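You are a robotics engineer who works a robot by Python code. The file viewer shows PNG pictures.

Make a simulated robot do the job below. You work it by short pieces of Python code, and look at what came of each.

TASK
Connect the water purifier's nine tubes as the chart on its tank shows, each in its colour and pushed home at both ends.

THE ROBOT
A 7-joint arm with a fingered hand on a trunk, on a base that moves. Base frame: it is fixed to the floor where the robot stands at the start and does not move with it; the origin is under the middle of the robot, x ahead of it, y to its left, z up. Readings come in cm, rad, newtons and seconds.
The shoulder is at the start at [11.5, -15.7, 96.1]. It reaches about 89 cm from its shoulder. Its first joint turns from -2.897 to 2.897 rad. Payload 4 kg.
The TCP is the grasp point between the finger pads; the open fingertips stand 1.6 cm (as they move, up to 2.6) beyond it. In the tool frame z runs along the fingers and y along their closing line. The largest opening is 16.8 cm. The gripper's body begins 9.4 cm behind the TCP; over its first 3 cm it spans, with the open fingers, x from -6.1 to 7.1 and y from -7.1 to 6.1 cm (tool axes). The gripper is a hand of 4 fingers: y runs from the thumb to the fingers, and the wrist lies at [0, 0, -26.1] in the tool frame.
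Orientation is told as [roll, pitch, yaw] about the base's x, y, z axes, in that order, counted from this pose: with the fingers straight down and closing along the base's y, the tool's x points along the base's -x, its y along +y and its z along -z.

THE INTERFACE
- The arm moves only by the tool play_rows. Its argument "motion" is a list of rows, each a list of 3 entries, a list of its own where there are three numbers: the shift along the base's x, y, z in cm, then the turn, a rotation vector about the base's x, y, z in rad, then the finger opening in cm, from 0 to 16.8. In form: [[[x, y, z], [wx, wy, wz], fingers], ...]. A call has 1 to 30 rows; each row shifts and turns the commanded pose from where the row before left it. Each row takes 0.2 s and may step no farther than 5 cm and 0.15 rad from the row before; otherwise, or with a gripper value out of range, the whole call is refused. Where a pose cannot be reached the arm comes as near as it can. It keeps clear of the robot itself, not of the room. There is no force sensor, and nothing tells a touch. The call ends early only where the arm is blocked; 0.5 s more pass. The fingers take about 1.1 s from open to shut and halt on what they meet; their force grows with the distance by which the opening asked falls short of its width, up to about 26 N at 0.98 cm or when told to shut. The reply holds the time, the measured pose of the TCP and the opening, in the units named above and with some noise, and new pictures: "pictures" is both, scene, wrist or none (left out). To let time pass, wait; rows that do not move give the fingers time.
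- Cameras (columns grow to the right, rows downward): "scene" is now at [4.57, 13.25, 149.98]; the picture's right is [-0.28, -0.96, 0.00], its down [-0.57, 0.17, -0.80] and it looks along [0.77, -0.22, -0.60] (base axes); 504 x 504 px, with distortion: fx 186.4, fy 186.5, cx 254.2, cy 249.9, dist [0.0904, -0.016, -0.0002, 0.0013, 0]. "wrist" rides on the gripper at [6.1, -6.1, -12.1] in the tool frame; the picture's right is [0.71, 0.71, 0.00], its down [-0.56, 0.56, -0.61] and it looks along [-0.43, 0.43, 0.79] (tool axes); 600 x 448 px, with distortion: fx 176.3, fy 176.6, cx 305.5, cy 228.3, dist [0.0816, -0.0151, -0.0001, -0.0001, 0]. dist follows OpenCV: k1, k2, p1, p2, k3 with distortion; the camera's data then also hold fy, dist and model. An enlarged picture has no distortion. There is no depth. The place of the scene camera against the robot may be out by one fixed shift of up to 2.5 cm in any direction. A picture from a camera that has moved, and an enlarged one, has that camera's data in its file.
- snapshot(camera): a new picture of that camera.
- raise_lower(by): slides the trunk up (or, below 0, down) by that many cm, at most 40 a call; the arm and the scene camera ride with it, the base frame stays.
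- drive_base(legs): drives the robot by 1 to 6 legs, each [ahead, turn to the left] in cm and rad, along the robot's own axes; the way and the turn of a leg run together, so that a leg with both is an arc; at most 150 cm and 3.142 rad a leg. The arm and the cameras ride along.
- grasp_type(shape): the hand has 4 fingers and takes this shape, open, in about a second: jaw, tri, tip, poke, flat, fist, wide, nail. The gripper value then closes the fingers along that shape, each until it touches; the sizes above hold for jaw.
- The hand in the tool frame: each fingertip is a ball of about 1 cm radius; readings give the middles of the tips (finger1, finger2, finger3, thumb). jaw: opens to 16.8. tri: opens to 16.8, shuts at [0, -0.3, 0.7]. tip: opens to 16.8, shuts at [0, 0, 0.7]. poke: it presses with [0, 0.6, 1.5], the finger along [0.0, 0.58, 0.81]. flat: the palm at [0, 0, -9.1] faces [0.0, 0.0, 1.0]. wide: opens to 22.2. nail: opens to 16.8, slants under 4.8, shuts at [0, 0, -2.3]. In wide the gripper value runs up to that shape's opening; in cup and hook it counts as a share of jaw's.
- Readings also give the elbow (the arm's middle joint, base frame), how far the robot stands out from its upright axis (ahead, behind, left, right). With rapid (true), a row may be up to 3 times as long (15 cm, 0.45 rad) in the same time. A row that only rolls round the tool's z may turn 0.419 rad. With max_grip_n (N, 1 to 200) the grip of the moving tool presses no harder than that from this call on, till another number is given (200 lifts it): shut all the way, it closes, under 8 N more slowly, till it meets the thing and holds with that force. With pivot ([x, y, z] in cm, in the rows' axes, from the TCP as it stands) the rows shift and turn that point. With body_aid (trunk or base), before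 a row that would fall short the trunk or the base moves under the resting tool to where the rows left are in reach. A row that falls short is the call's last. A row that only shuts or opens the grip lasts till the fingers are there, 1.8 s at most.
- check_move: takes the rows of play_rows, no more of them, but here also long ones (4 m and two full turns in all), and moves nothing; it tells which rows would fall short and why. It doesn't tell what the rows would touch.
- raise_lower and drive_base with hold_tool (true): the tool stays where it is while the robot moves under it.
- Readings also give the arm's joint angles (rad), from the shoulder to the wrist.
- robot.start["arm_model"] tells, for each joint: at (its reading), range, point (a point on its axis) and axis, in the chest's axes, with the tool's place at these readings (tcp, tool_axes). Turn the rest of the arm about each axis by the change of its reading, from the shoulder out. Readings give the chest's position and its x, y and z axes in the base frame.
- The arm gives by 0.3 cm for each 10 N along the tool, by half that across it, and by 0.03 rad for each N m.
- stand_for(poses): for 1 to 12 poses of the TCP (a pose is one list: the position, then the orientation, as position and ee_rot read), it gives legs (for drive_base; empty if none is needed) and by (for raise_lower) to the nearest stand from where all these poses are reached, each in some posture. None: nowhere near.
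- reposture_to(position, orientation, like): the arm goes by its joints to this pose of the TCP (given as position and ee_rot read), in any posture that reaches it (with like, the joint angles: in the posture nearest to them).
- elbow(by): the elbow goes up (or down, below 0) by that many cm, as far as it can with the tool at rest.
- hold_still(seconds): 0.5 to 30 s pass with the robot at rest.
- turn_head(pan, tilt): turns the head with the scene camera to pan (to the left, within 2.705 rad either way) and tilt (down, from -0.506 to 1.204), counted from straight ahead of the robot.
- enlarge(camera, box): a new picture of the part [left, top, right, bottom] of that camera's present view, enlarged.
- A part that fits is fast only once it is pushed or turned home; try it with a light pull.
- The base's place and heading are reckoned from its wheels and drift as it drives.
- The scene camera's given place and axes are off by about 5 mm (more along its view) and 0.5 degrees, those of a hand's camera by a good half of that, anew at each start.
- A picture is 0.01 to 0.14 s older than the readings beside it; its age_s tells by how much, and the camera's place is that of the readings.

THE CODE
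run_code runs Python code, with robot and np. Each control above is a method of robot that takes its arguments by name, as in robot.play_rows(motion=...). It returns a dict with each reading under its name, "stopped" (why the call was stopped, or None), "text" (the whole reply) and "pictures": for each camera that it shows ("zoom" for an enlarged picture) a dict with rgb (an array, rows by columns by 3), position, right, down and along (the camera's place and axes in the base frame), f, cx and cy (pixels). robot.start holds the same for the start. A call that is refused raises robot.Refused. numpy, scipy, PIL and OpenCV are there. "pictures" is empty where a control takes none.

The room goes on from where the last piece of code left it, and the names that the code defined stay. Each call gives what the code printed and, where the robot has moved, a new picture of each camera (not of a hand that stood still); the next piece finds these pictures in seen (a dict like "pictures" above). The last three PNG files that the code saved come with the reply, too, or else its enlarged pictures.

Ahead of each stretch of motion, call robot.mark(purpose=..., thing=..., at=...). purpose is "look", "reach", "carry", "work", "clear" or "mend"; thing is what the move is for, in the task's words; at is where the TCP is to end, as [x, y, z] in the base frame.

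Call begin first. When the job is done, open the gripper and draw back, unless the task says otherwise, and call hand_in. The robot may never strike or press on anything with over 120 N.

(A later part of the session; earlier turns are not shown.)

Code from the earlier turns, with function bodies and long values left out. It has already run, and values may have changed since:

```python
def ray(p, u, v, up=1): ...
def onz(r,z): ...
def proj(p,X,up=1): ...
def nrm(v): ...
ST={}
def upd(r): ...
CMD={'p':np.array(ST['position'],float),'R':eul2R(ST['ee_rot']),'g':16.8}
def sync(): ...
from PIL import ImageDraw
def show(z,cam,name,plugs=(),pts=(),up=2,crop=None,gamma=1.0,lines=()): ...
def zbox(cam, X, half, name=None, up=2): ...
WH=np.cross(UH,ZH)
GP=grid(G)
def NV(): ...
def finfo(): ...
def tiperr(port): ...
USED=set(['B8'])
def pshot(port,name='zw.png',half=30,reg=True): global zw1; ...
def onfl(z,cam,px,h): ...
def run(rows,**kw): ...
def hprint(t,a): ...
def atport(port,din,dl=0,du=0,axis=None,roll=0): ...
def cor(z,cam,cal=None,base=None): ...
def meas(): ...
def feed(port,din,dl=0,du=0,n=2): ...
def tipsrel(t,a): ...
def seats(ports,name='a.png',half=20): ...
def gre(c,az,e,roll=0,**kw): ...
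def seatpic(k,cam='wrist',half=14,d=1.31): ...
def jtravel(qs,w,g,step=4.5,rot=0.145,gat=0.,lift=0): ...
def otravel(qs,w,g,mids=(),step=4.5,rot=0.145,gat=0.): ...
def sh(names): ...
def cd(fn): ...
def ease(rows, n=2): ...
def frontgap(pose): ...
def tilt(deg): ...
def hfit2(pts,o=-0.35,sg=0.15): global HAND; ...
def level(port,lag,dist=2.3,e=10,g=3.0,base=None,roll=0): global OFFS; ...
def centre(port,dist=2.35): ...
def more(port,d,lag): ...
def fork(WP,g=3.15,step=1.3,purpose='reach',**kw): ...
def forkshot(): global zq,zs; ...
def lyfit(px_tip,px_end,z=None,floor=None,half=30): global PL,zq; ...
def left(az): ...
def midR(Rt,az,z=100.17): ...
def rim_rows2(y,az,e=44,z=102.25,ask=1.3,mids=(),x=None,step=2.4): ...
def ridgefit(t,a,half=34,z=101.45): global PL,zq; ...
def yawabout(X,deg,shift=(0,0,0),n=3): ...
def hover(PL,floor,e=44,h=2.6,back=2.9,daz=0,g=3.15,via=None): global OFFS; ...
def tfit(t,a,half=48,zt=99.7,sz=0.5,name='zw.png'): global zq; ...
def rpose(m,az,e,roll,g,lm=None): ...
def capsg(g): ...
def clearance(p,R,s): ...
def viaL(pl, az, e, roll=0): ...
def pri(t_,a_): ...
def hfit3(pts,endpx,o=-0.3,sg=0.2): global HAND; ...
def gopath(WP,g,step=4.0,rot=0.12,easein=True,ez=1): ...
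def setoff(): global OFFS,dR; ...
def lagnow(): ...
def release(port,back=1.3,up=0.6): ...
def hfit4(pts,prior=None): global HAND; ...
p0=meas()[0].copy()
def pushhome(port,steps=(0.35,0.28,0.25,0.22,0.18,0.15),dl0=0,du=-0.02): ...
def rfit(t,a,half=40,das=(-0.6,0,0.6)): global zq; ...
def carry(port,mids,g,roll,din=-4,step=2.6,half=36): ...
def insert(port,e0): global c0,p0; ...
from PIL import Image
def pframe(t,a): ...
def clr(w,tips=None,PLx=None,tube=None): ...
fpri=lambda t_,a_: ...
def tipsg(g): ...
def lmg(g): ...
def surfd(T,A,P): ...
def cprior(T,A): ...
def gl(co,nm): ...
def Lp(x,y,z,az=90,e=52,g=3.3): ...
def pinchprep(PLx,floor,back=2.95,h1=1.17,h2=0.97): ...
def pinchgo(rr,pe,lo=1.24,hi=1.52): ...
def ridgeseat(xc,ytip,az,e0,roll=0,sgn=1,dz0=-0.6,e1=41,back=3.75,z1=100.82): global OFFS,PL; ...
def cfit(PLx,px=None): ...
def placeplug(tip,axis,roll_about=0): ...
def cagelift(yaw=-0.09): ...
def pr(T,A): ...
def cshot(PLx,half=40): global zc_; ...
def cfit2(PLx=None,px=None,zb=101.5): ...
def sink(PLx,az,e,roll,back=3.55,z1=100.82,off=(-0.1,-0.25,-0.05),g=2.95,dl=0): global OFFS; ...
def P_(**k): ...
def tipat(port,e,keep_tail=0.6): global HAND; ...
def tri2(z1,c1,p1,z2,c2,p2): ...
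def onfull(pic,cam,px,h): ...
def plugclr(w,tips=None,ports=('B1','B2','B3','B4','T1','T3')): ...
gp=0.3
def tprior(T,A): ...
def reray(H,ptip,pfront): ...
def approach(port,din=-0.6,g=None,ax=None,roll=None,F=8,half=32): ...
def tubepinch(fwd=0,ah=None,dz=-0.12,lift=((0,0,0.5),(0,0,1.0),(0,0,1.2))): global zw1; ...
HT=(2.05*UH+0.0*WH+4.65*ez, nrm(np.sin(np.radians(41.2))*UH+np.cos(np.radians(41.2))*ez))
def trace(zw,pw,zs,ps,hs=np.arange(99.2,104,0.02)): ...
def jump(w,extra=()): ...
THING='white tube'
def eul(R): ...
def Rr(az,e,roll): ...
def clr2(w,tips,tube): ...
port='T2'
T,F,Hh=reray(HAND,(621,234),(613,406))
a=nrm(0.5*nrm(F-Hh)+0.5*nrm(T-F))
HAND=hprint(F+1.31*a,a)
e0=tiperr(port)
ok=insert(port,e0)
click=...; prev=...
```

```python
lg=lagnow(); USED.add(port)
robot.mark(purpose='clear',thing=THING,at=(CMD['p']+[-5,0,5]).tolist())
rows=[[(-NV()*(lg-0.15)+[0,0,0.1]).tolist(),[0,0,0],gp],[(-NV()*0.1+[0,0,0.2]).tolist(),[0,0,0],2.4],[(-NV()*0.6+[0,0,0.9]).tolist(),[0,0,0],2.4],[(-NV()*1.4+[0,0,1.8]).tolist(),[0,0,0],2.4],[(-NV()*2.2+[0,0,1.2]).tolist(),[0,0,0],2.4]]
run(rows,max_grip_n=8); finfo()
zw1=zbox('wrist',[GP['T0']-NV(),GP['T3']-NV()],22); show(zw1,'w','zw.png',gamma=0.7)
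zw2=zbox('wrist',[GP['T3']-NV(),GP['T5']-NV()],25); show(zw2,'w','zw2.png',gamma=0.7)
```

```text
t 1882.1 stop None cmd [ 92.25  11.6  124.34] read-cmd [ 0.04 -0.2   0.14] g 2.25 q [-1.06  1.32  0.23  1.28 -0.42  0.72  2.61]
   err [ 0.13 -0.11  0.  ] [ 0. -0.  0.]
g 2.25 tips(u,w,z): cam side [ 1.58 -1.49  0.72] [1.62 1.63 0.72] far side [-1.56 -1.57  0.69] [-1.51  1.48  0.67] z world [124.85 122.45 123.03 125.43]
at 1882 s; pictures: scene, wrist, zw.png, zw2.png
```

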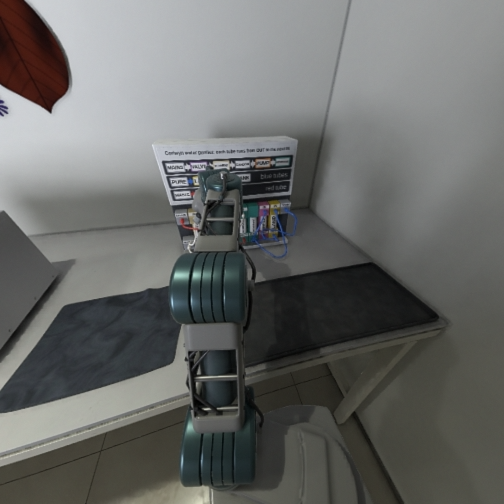

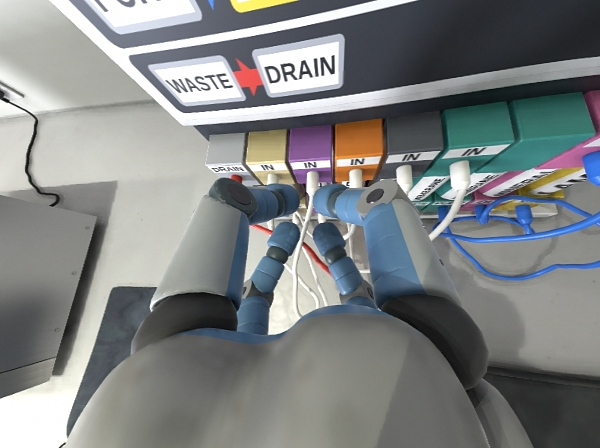

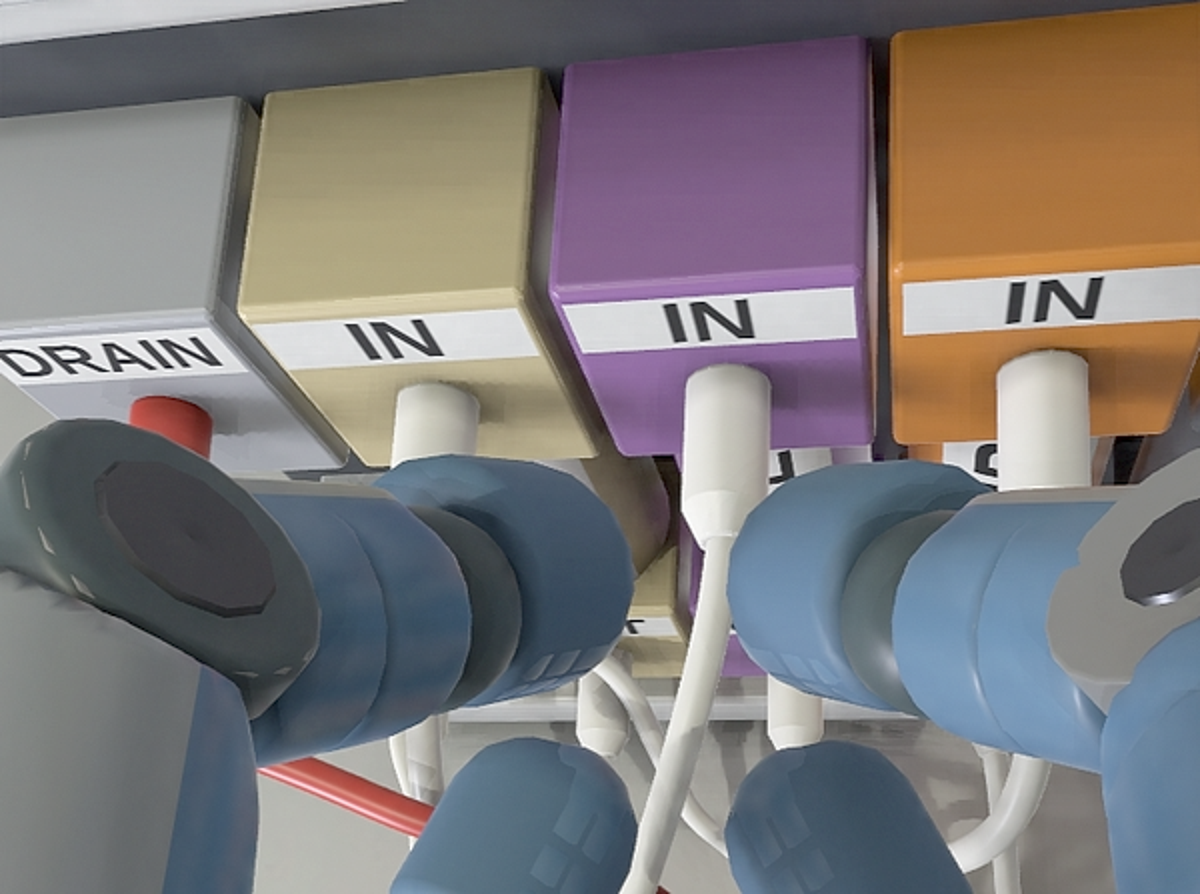

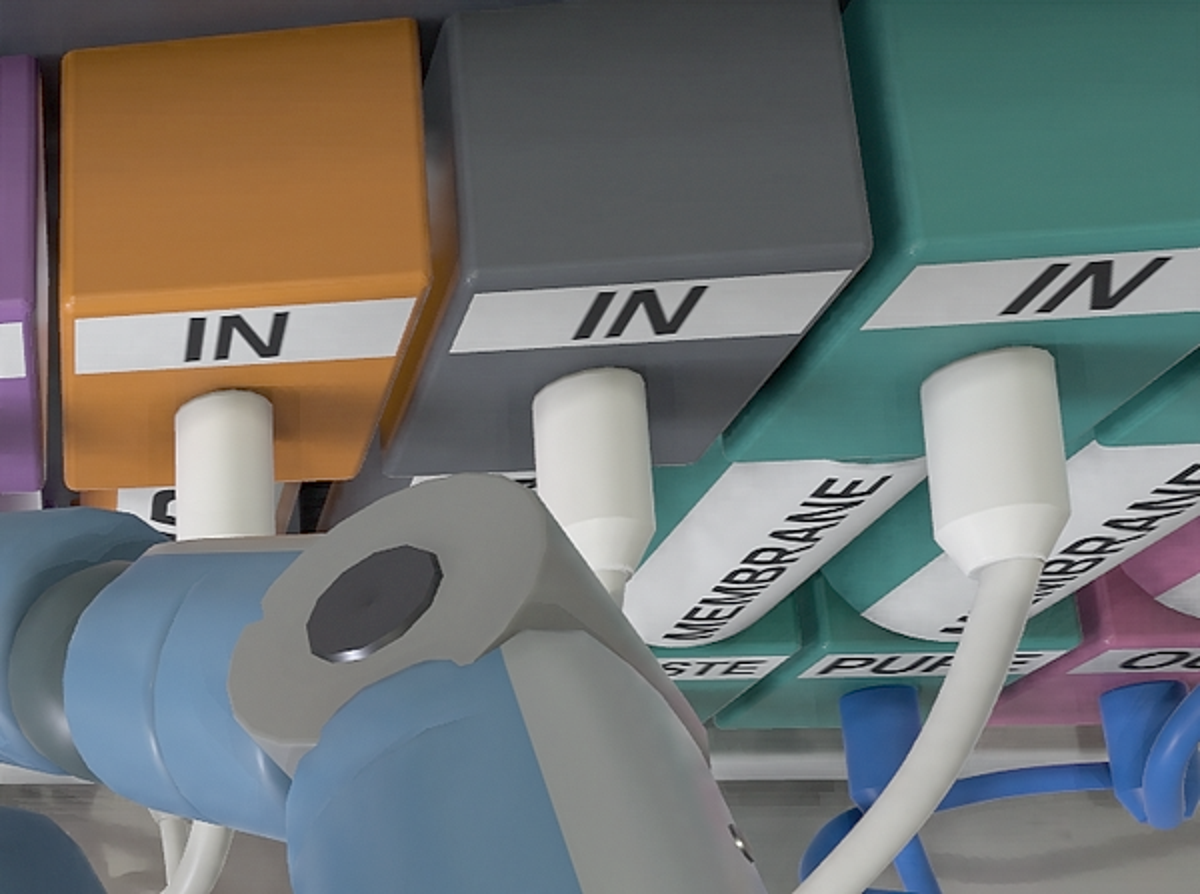

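```python
WP=[((88,9,126.5),Rr(0,44,4)),((85,4,126.0),Rr(0,48,0))]
rows,ok=gopath(WP,2.4,step=3.5,rot=0.12)
if ok:
    robot.mark(purpose='clear',thing=THING,at=list(WP[-1][0])); run(rows)
def montage(ports,name,half=9,cols=3,cam='wrist',W=400,gamma=0.75):
    ims=[]
    for p_ in ports:
        z=zbox(cam,[GP[p_]-NV()*0.8+[0,0,0.6]],half); im=Image.fromarray((255*(z['rgb']/255.)**gamma).astype(np.uint8)); im=im.resize((W,int(W*im.height/im.width)),Image.BICUBIC); ImageDraw.Draw(im).text((4,4),p_,fill=(255,0,255)); ims.append(im)
    h=max(i.height for i in ims); rws=int(np.ceil(len(ims)/cols)); M=Image.new('RGB',(W*cols,h*rws))
    for k,i in enumerate(ims): M.paste(i,((k%cols)*W,(k//cols)*h))
    M.save(name)
montage(['B0','B1','B2','B3','B4','B5','B6','B7','B8'],'mb.png',half=16)
zw1=zbox('wrist',[GP['B0']-NV(),GP['B4']-NV()],14); show(zw1,'w','zw.png',gamma=0.75)
```

```text
7 rows: every row is in reach
t 1883.8 stop None cmd [ 85.   4. 126.] read-cmd [ 0.01 -0.05  0.15] g 2.25 q [-0.93  1.37  0.07  1.29 -0.57  1.02  2.53]
   err [ 0.08 -0.03  0.13] [ 0.  0. -0.]
at 1884 s; pictures: scene, wrist, mb.png, zw.png
```

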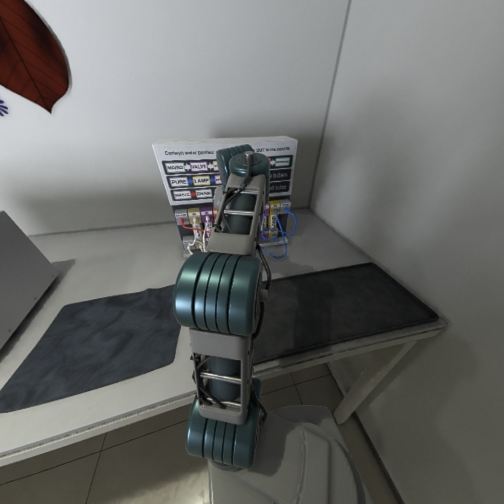

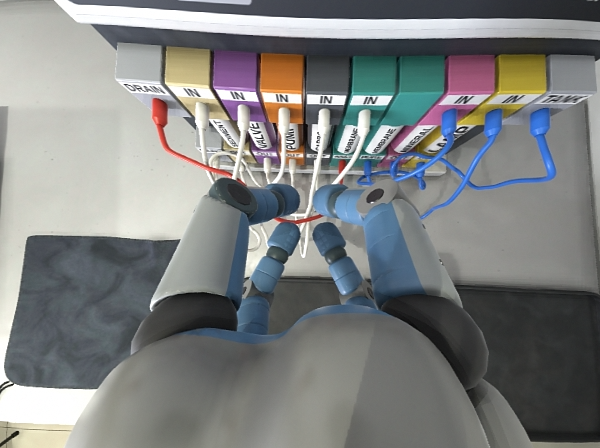

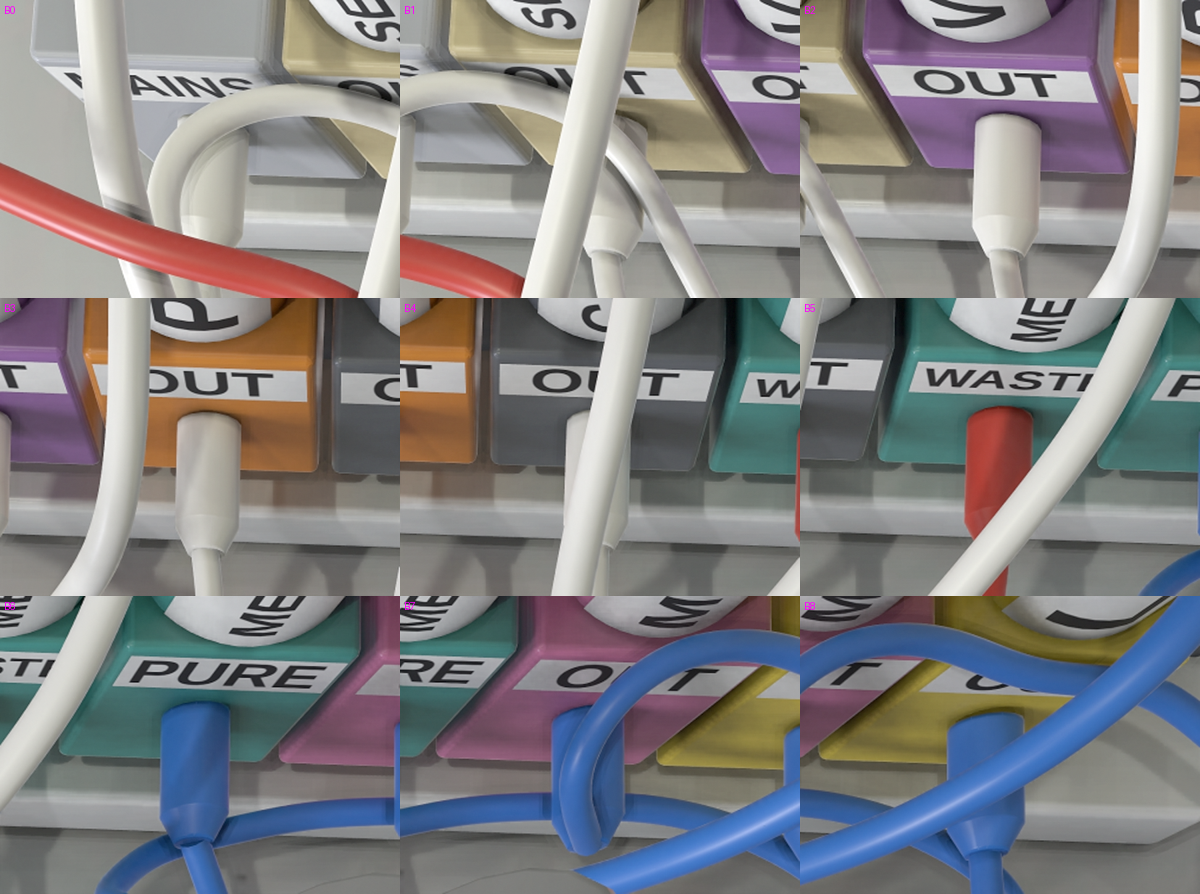

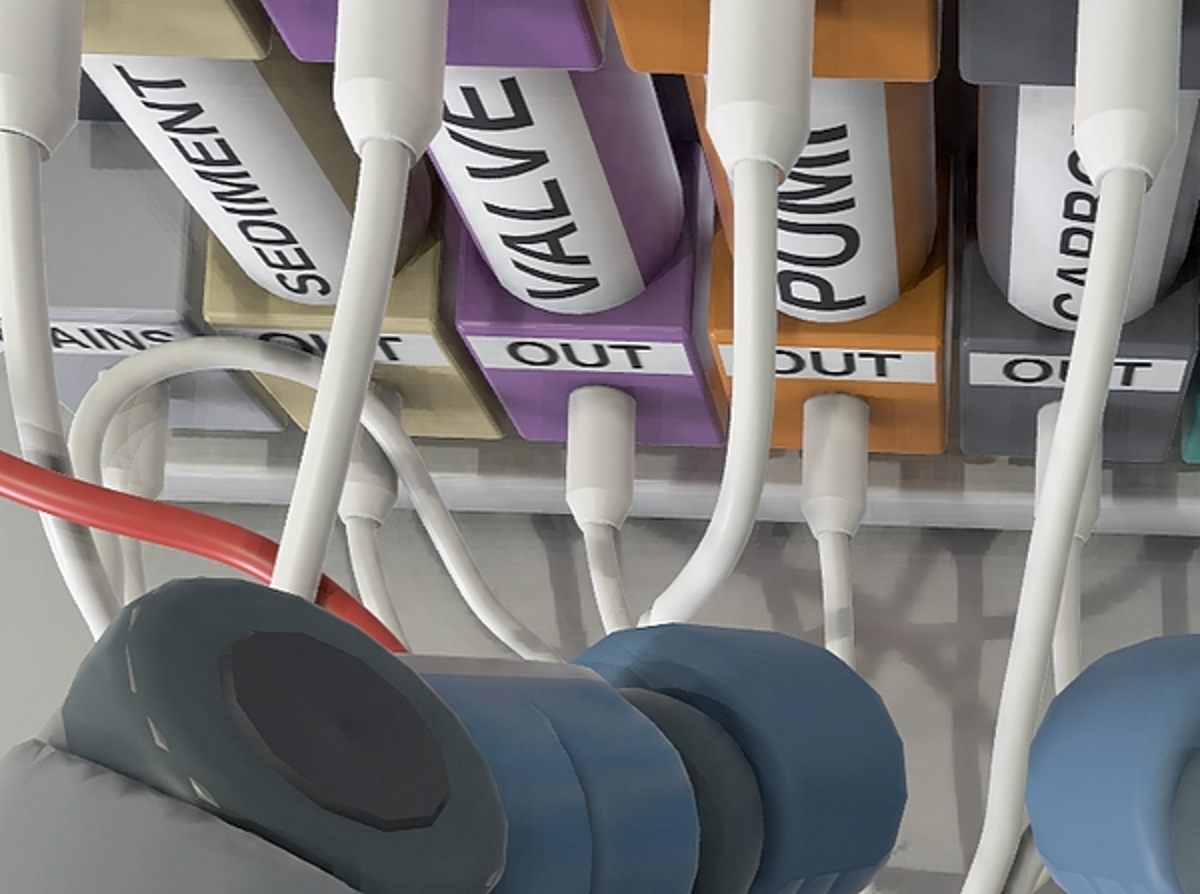

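```python
THING='blue tube'
WP=[((85.5,-8,125.5),Rr(0,49,0)),((86.5,-19,124.5),Rr(0,50,0))]
rows,ok=gopath(WP,2.4,step=4.5,rot=0.12)
if ok:
    robot.mark(purpose='look',thing=THING,at=list(WP[-1][0])); run(rows)
montage(['T7','T8','T9','B6','B7','B8'],'mb.png',half=16)
zwB=zbox('wrist',[GP['B6']-NV()*2,GP['B8']-NV()*2],40); show(zwB,'w','zw.png',gamma=0.75)
zsB=zbox('scene',[np.array([94,-16,110.])],30); show(zsB,'s','zs.png',gamma=0.7)
```

```text
9 rows: every row is in reach
STOPPED t: 1885.4
position: [85.55, -7.78, 125.58]
ee_rot: [-0.553, 0.481, 2.218]
gripper_width: 2.24
shape: jaw
fingertips: [[2.17, -0.06, 0.72], [0.01, 2.21, 0.69], [-2.11, 0.02, 0.67], [-0.04, -2.05, 0.67]]
joint angles: [-0.611, 1.384, 0.209, 1.11, -1.037, 1.014, 2.693]
elbow: [47.52, 3.63, 135.55]
joints allow a turn about the tool's z of: [0.349, -6.109]
trunk travel left (down, up): [-59.0, 0.0]
robot x, y, heading: [21.06, -0.22, 0.011]
stands out: [67.2, 25.5, 26.7, 26.7]
chest position: [21.23, 0.03, 110.6]
chest axes: [[0.9999, 0.0104, 0.0016], [-0.0104, 0.9999, 0.0009], [-0.0016, -0.0009, 1.0]]
head pan, tilt: [-0.281, 0.641]
stopped in row 6: the arm was blocked; the commanded pose is now the measured one
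t 1885.4 stop stopped in row 6: the arm was blocked; the commanded pose is now the measured one cmd [ 85.62  -7.83 125.58] read-cmd [-0.07  0.05  0.  ] g 2.24 q [-0.61  1.38  0.21  1.11 -1.04  1.01  2.69]
   err [0. 0. 0.] [0. 0. 0.]
at 1885 s; pictures: scene, wrist, mb.png, zw.png, zs.png
```

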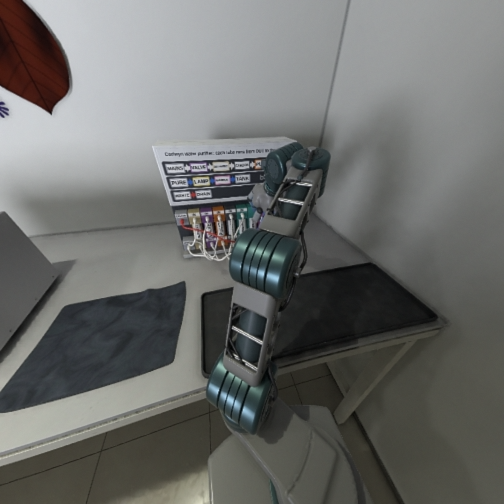

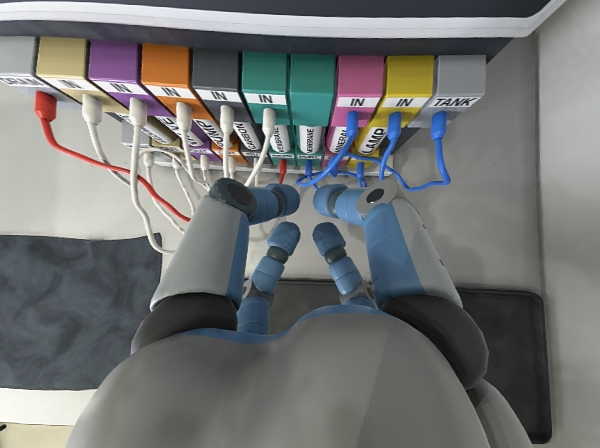

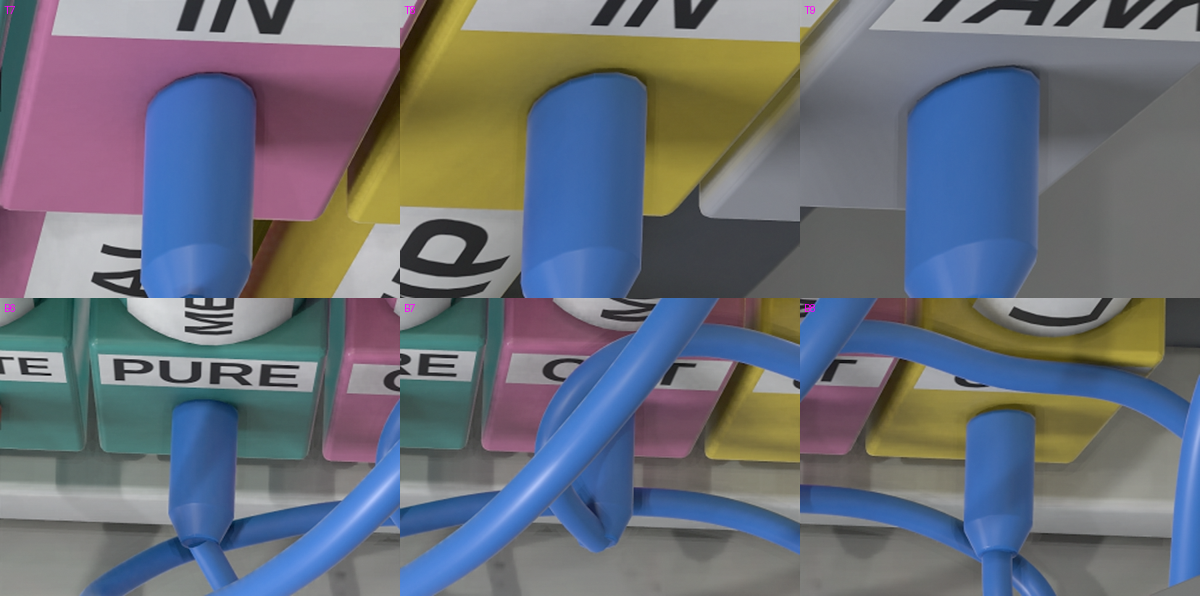

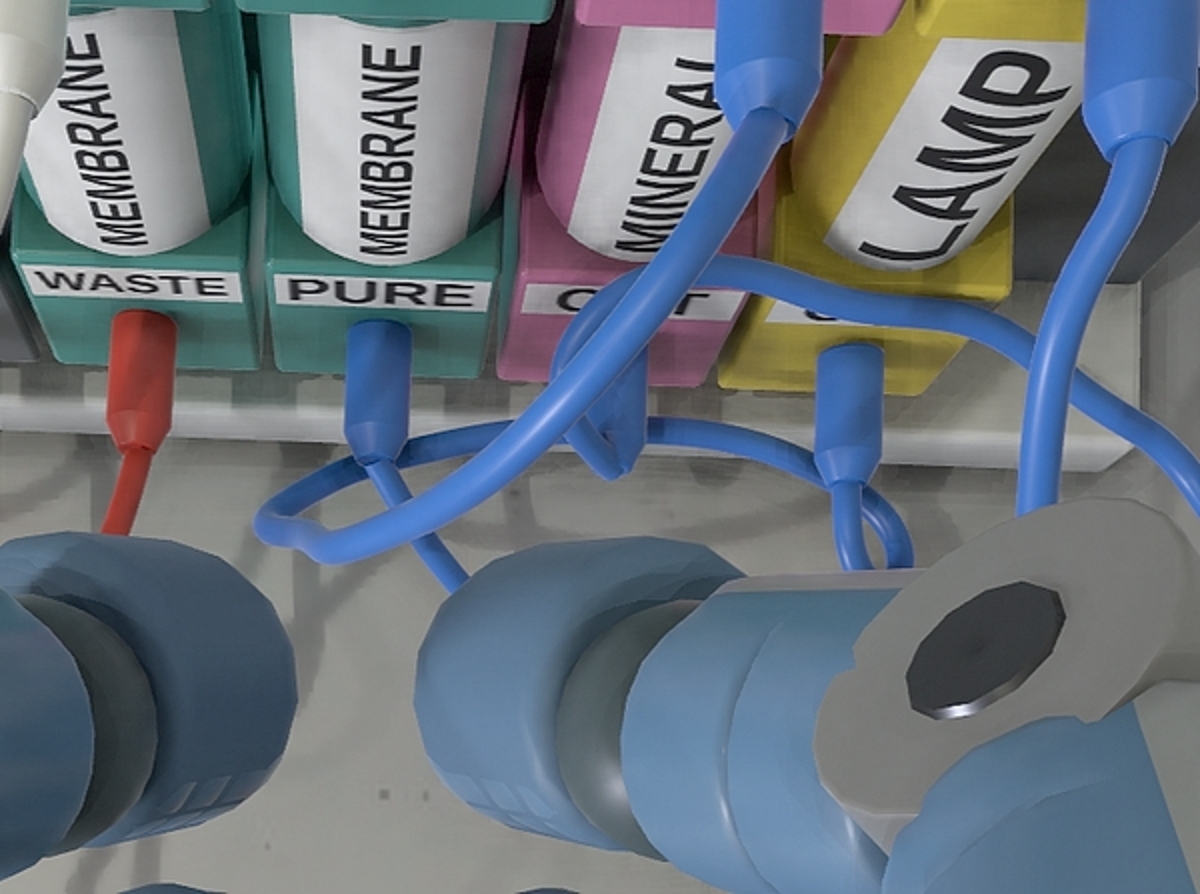

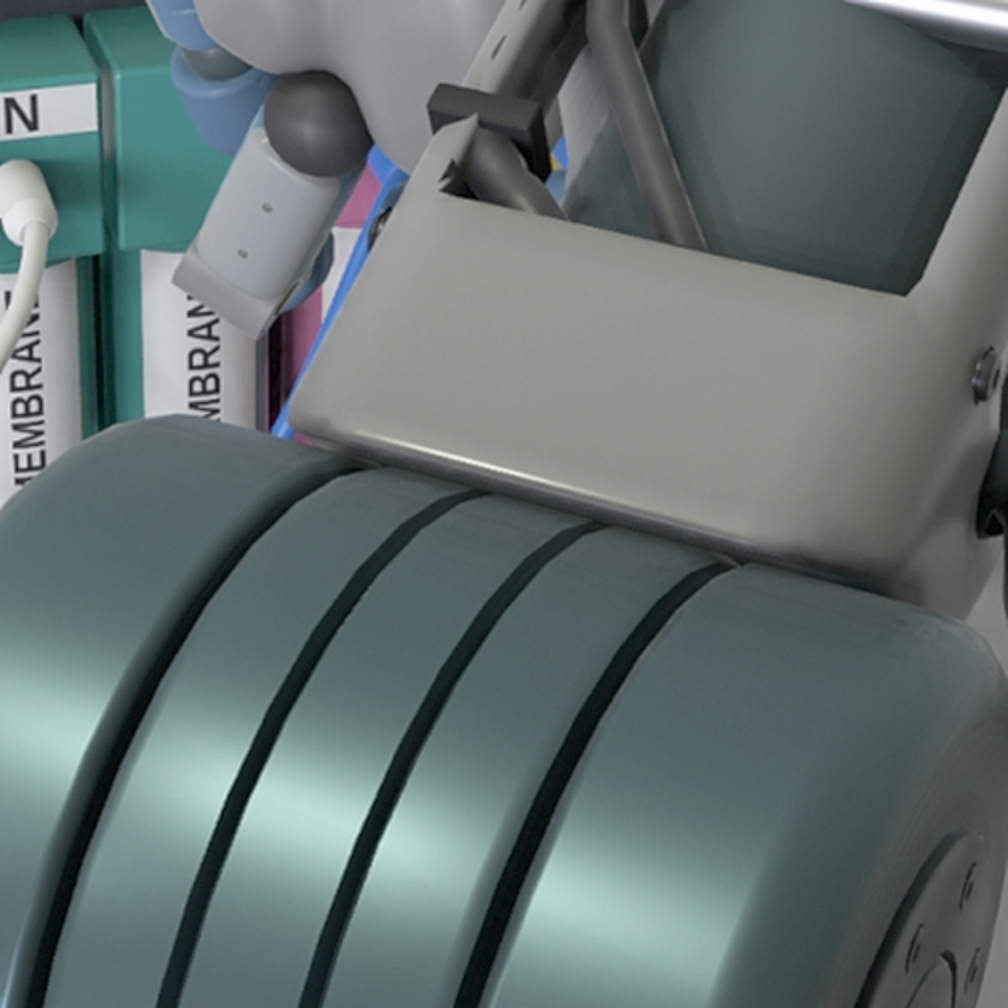

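```python
z=robot.enlarge(camera='scene',box=[170,300,340,470])['pictures']['zoom']; show(z,'s','zs.png',gamma=0.7)
z=robot.enlarge(camera='scene',box=[220,120,370,270])['pictures']['zoom']; show(z,'s','zs2.png',gamma=0.7)
print(robot.start['arm_model']); print(GP['B8'])
```

```text
{'at': [1.2329, -1.45473, -0.5339, 2.35532, -0.00017, 1.32017, -1.34879], 'range': [[-2.86234, 2.86234], [-2.35619, 2.35619], [-1.46608, 2.05949], [0.03491, 2.56563], [-1.46608, 1.46608], [-2.00713, 2.00713], [-3.00197, 3.00197]], 'point': [[6.0, 0.0, -15.97], [11.5, -15.66, -7.97], [11.5, -15.66, 0.01], [1.5, -17.91, 24.41], [22.36, -13.21, 22.65], [29.44, -11.61, 20.79], [29.44, -11.61, 13.79]], 'axis': [[0.0, 0.0, -1.0], [0.0, 0.0, -1.0], [-0.22, 0.9755, 0.0], [-0.22, 0.9755, 0.0], [-0.2419, -0.0546, -0.9688], [-0.2202, 0.9755, 0.0], [0.0, 0.0, -1.0]], 'slides': [False, False, False, False, False, False, False], 'tcp': [29.44, -11.61, -5.28], 'tool_axes': [[-1.0, 0.0, 0.0], [0.0, 1.0, 0.0], [0.0, 0.0, -1.0]]}
[ 98.8  -18.32 106.16]
at 1885 s; pictures: zs.png, zs2.png
```

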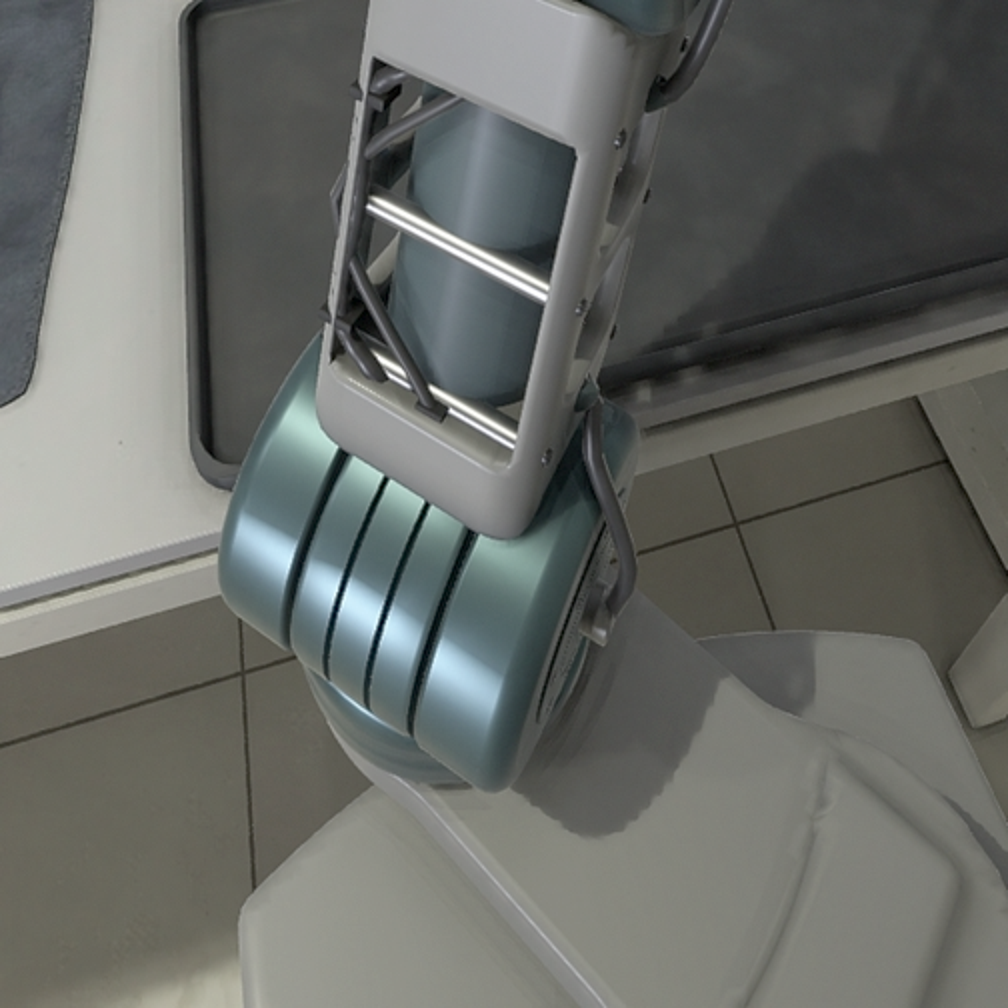

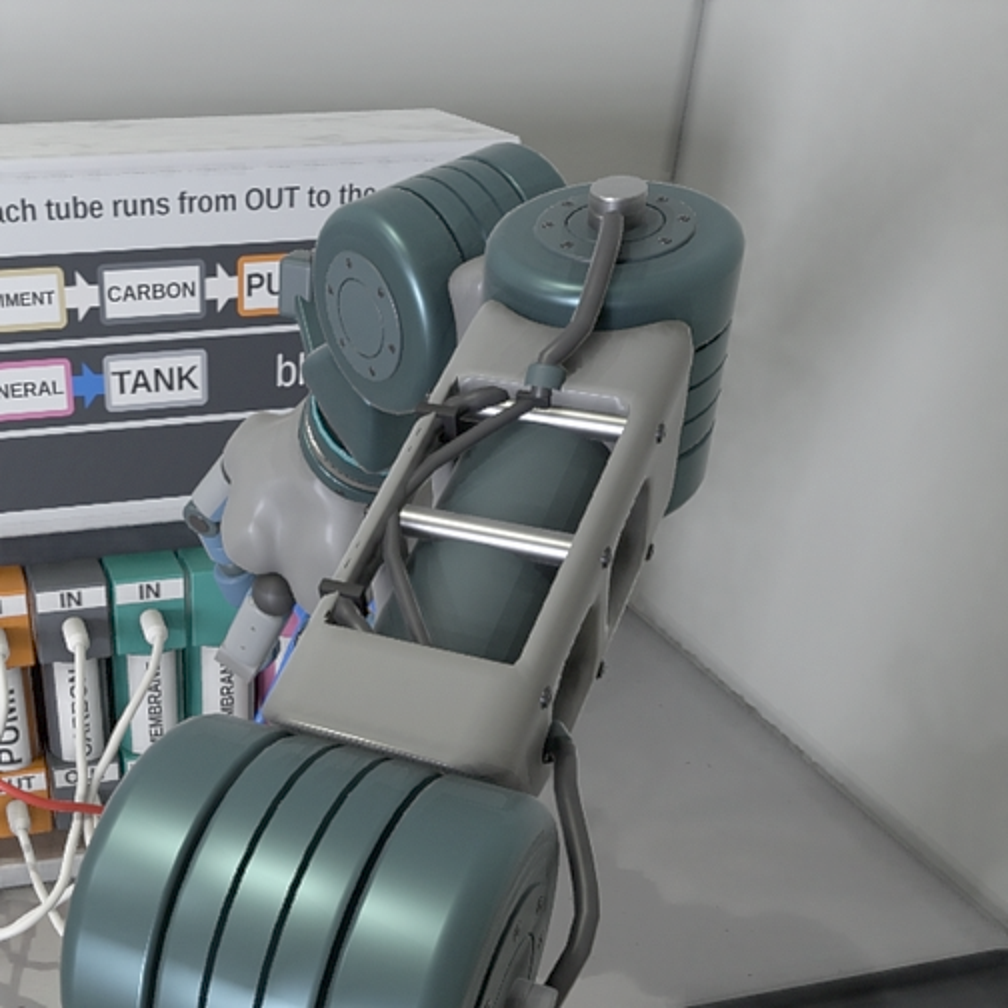

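```python
zw_a=zbox('wrist',[np.array([92,-18,110.])],80); show(zw_a,'w','zwa.png',gamma=0.75)
robot.mark(purpose='mend',thing=THING,at=(CMD['p']+[-7.5,0,0]).tolist())
r=upd(robot.drive_base(legs=[[-7.5,0.0]])); print(r['stopped'],r['robot x, y, heading'],r['position']); sync()
zw_b=zbox('wrist',[np.array([92,-18,110.])],75); show(zw_b,'w','zwb.png',gamma=0.75,pts=[GP['B8'],GP['T8'],GP['B6']])
```

```text
None [14.0, 0.14, 0.017] [78.46, -7.55, 125.35]
at 1886 s; pictures: scene, wrist, zwa.png, zwb.png
```

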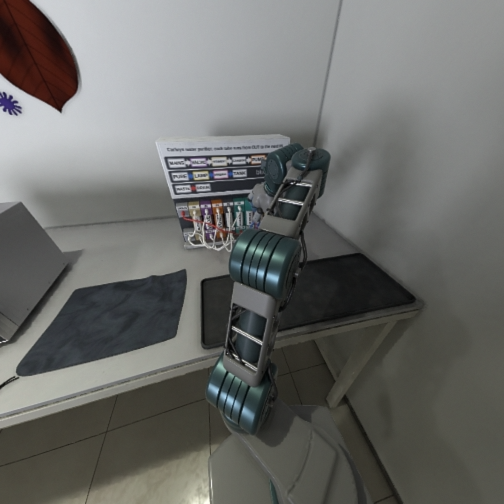

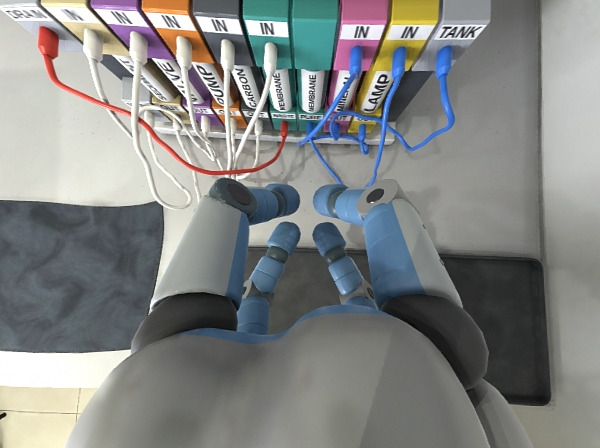

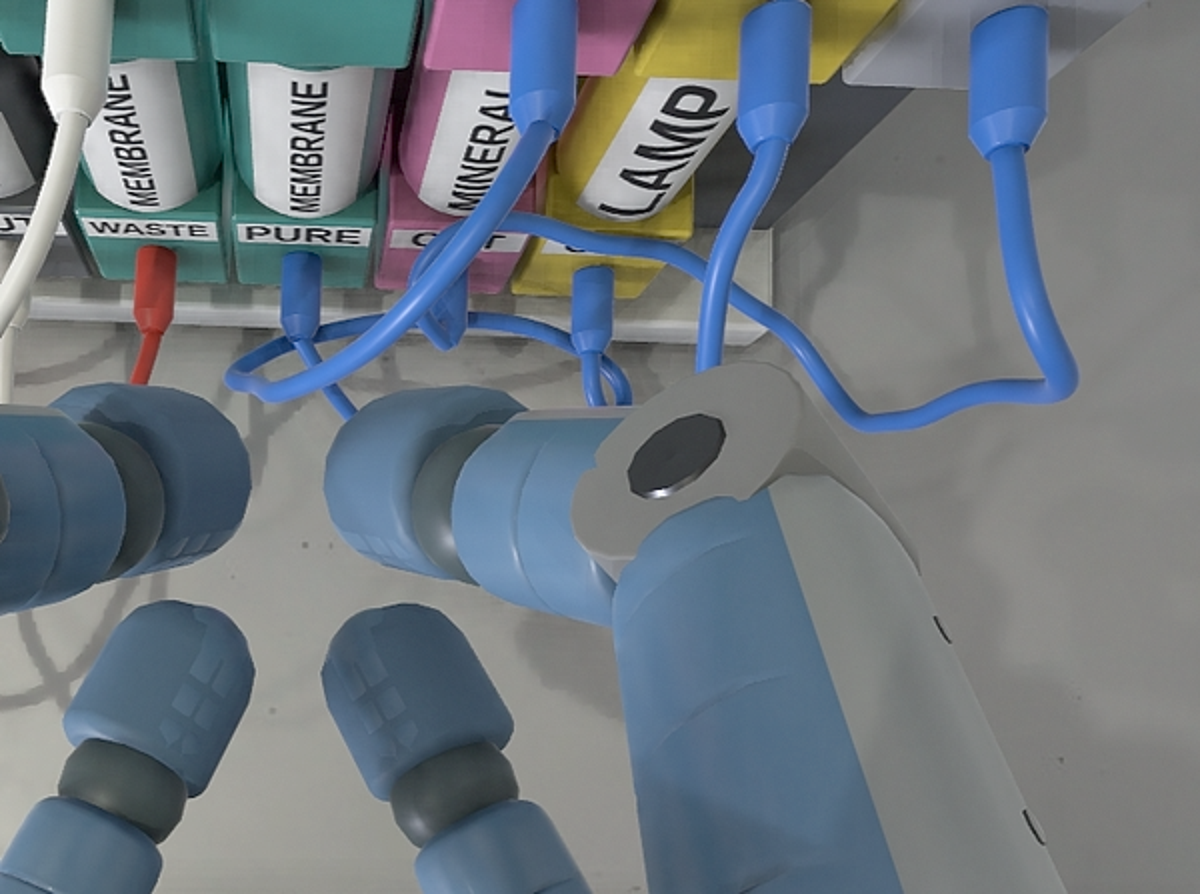

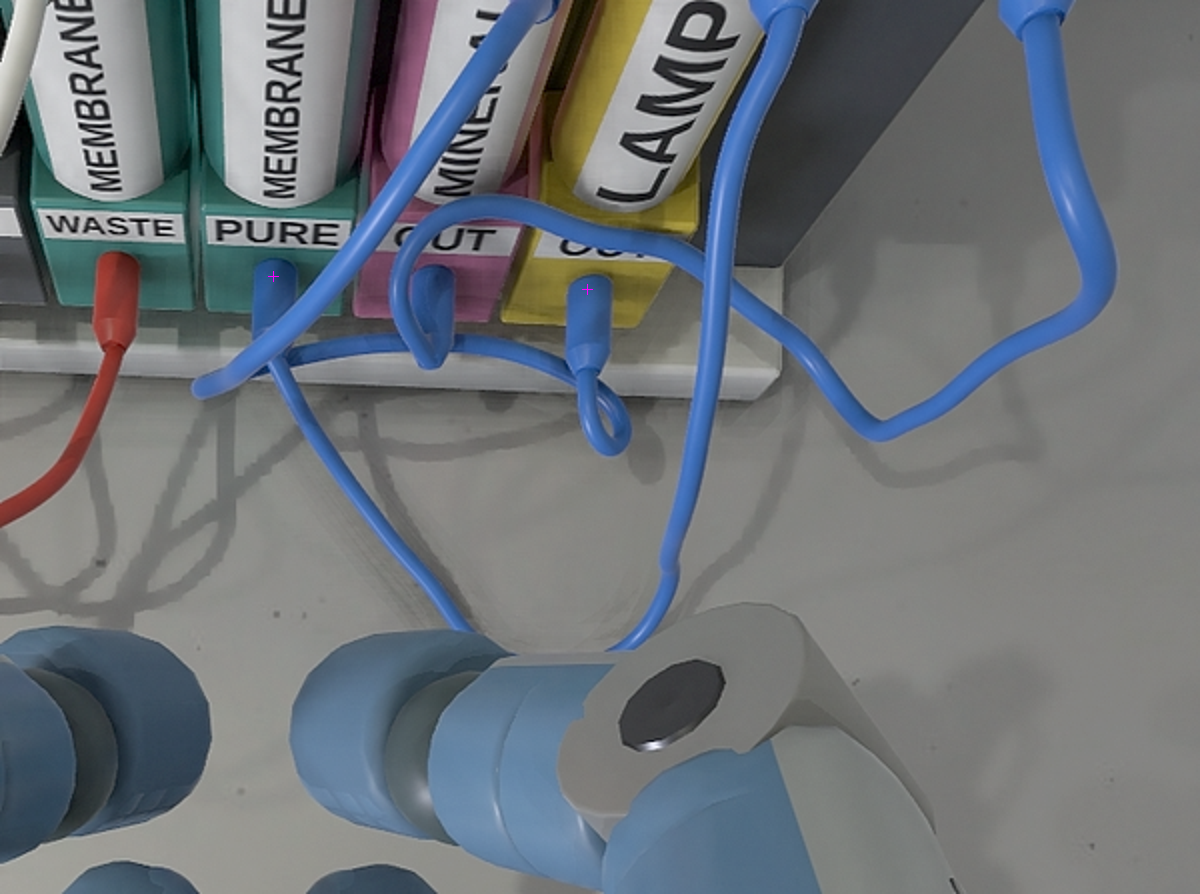

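```python
zo=zbox('scene',[np.array([85,0,110.])],65); hs=np.arange(99.4,120.5,0.05)
T8s=trace(zw_b,[(775,60),(735,160),(715,300),(700,430),(675,560),(655,620)],zo,[(745,235),(765,320),(800,410),(822,490),(818,545),(770,570)],hs)
def tr2(pb,pa): 
    X,r_=tri2(zw_b,'w',pb,zw_a,'w',pa); return X
T9s=np.array([tr2(*q) for q in [((415,270),(425,270)),((500,208),(520,222)),((600,235),(610,242)),((690,262),(690,262)),((800,345),(800,350)),((880,432),(872,422)),((1000,358),(985,392)),((1098,280),(1065,375))]]); print(T9s.round(1))
T7s=np.array([tr2(*q) for q in [((470,105),(490,215)),((370,235),(385,330)),((255,358),(275,392)),((200,388),(235,378)),((340,352),(340,330)),((460,343),(460,322)),((550,365),(555,338))]]); print(T7s.round(1))
print(onfl(zw_b,'w',[(590,400,106),(612,450,105),(612,450,103.5),(622,420,103),(285,380,105.5),(370,510,102.5),(460,620,100.8)],0).round(1))
```

```text
(775, 60) [110.95 -27.02 100.95] 0.0
(735, 160) [ 99.63 -21.   110.7 ] 0.0
(715, 300) [ 96.18 -20.77 109.8 ] 0.0
(700, 430) [ 95.18 -22.61 104.25] 0.0
(675, 560) [ 91.06 -22.03 103.45] 1.9
(655, 620) [ 87.36 -19.41 108.55] 0.0
[[ 98.3 -12.5 107.8]
 [ 99.1 -14.9 109.4]
 [ 98.8 -18.  108.7]
 [ 98.6 -20.9 107.9]
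 [ 95.  -23.4 109.6]
 [ 93.2 -26.4 108.2]
 [ 92.6 -26.6 113.2]
 [ 91.6 -25.2 117.9]]
[[ 95.1 -12.3 118.1]
 [ 92.7 -10.1 117.5]
 [ 92.7  -7.6 112.9]
 [ 94.8  -6.1 107.4]
 [ 97.  -10.1 105.7]
 [ 97.5 -14.2 105.3]
 [ 97.3 -17.5 104.4]]
[[ 95.3 -18.4 106. ]
 [ 94.1 -19.4 105. ]
 [ 94.8 -19.9 103.5]
 [ 96.2 -20.5 103. ]
 [ 96.1  -8.7 105.5]
 [ 93.1 -11.8 102.5]
 [ 89.8 -15.3 100.8]]
at 1886 s; pictures: 11974_zoom.png
```

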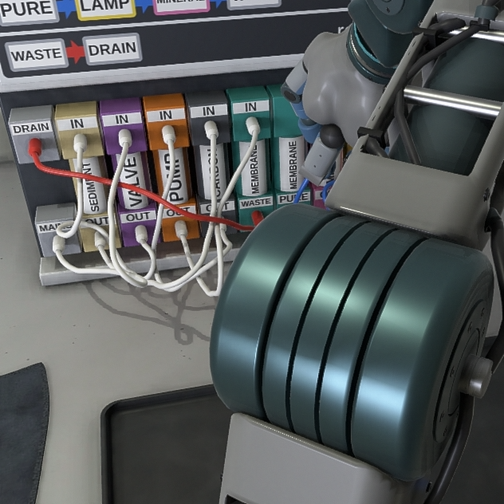

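```python
port='B8'; HAND=HT
WP=[((80,-14,120.0),Rr(0,46,-4)),((83,-18.5,113.5),Rr(0,42,-8))]
rows,ok=gopath(WP,1.5,step=3.5,rot=0.12)
if ok:
    robot.mark(purpose='reach',thing=THING,at=atport(port,1.19,0,0,NV(),-25)[0].tolist()); run(rows); finfo()
zw_c=zbox('wrist',[np.array([95,-18,111.])],105); show(zw_c,'w','zw.png',gamma=0.75,pts=[GP['B8'],GP['T8'],GP['B6'],GP['T9']]); print(zw_c['position'])
```

```text
8 rows: every row is in reach
t 1888.5 stop None cmd [ 83.  -18.5 113.5] read-cmd [-0.26  0.09  0.42] g 1.56 q [-0.79  1.62  0.46  1.28 -0.63  0.6   2.05]
   err [-0.13  0.12  0.27] [0. 0. 0.]
g 1.56 tips(u,w,z): cam side [ 1.13 -1.17  0.63] [1.22 1.17 0.61] far side [-1.2  -1.22  0.68] [-1.2   1.16  0.71] z world [114.34 112.6  112.26 114.1 ]
[ 79.67 -16.43 128.15]
at 1888 s; pictures: scene, wrist, zw.png
```

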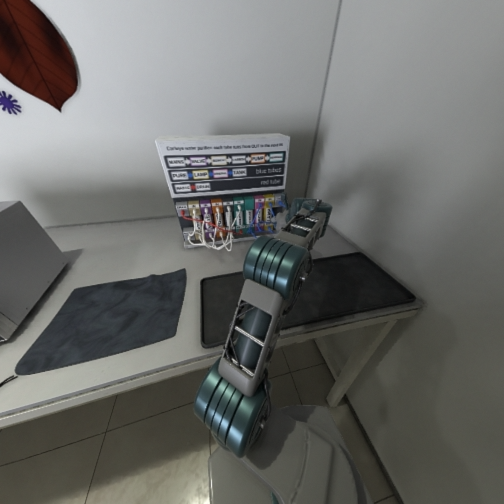

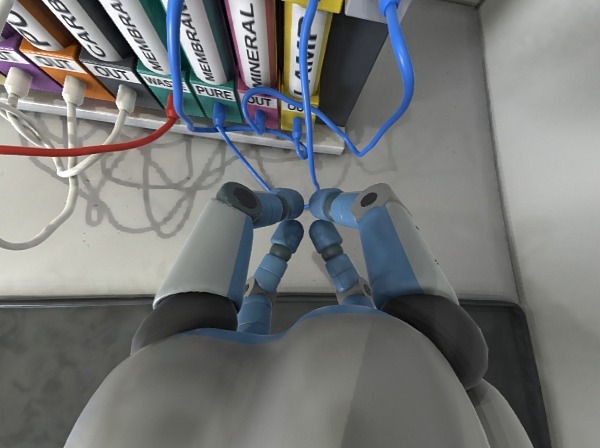

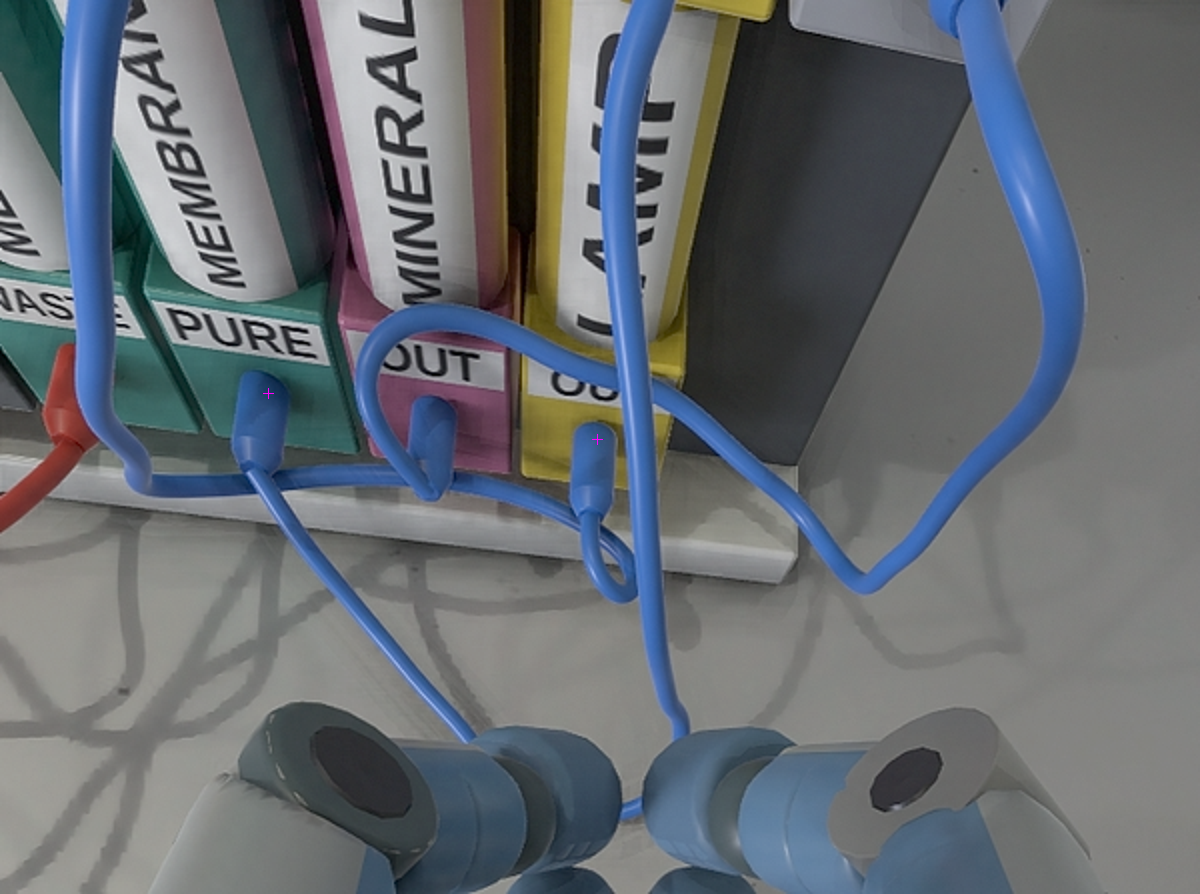

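```python
def trace2(za,pw,zb,ps,hs):
    zc=cor(zb,'w'); P=np.array(ps,float); out=[]
    for px in pw:
        X=np.array([onz(ray(cor(za,'w'),*px,2),h) for h in hs]); X=X[X[:,0]<99.5]; uv=np.array([proj(zc,x,2) for x in X]).reshape(-1,2)
        d=np.full(len(uv),1e9)
        for a,b in zip(P[:-1],P[1:]):
            t=np.clip((uv-a)@(b-a)/((b-a)@(b-a)),0,1); d=np.minimum(d,np.linalg.norm(uv-a-t[:,None]*(b-a),axis=1))
        i=d.argmin(); out.append(X[i]); print(px,X[i].round(1),round(d[i],1))
    return np.array(out)
T8s=trace2(zw_c,[(648,20),(622,110),(620,230),(632,380),(645,520),(655,640),(678,720)],zw_b,[(790,15),(765,80),(738,140),(722,220),(713,310),(700,430),(680,530),(668,570),(662,605),(630,648)],hs)
T7s=trace2(zw_c,[(95,20),(86,150),(92,300),(98,410),(140,475)],zw_b,[(535,10),(470,105),(370,235),(290,330),(255,358),(200,388)],hs)
C8=trace2(zw_c,[(591,520),(592,560),(615,595),(630,570)],zw_b,[(590,375),(588,410),(598,440),(615,450),(626,425),(605,390)],hs)
C7=trace2(zw_c,[(420,480),(380,430),(365,380),(395,322),(450,318),(550,355)],zw_b,[(432,362),(410,335),(400,285),(415,240),(460,210),(520,210),(600,235),(690,262)],hs)
```

```text
(648, 20) [ 95.  -17.9 118.9] 0.0
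(622, 110) [ 94.1 -17.6 118.3] 0.2
(620, 230) [ 93.1 -17.7 117.3] 0.1
(632, 380) [ 91.8 -18.1 115.7] 0.3
(645, 520) [ 90.5 -18.7 113.6] 0.0
(655, 640) [ 89.5 -19.4 110.7] 0.0
(678, 720) [ 89.9 -21.1 105.2] 0.0
(95, 20) [ 92.5 -10.7 119.4] 0.9
(86, 150) [ 92.2 -10.  118.1] 0.6
(92, 300) [ 92.2  -8.9 115.6] 0.7
(98, 410) [ 92.6  -7.4 112.6] 0.4
(140, 475) [ 94.4  -6.2 108.4] 0.3
(591, 520) [ 93.6 -17.9 109.3] 0.0
(592, 560) [ 93.9 -18.1 107.1] 0.1
(615, 595) [ 94.8 -19.2 104. ] 5.7
(630, 570) [ 94.2 -19.4 106.4] 0.1
(420, 480) [ 95.9 -13.1 107.2] 0.0
(380, 430) [ 96.1 -12.2 108.7] 0.0
(365, 380) [ 96.9 -11.9 109.5] 0.3
(395, 322) [ 97.9 -12.8 110.4] 0.0
(450, 318) [ 98.7 -14.  109.9] 0.1
(550, 355) [ 99.4 -16.7 108.4] 0.1
at 1888 s; pictures: none, as the robot has not moved
```

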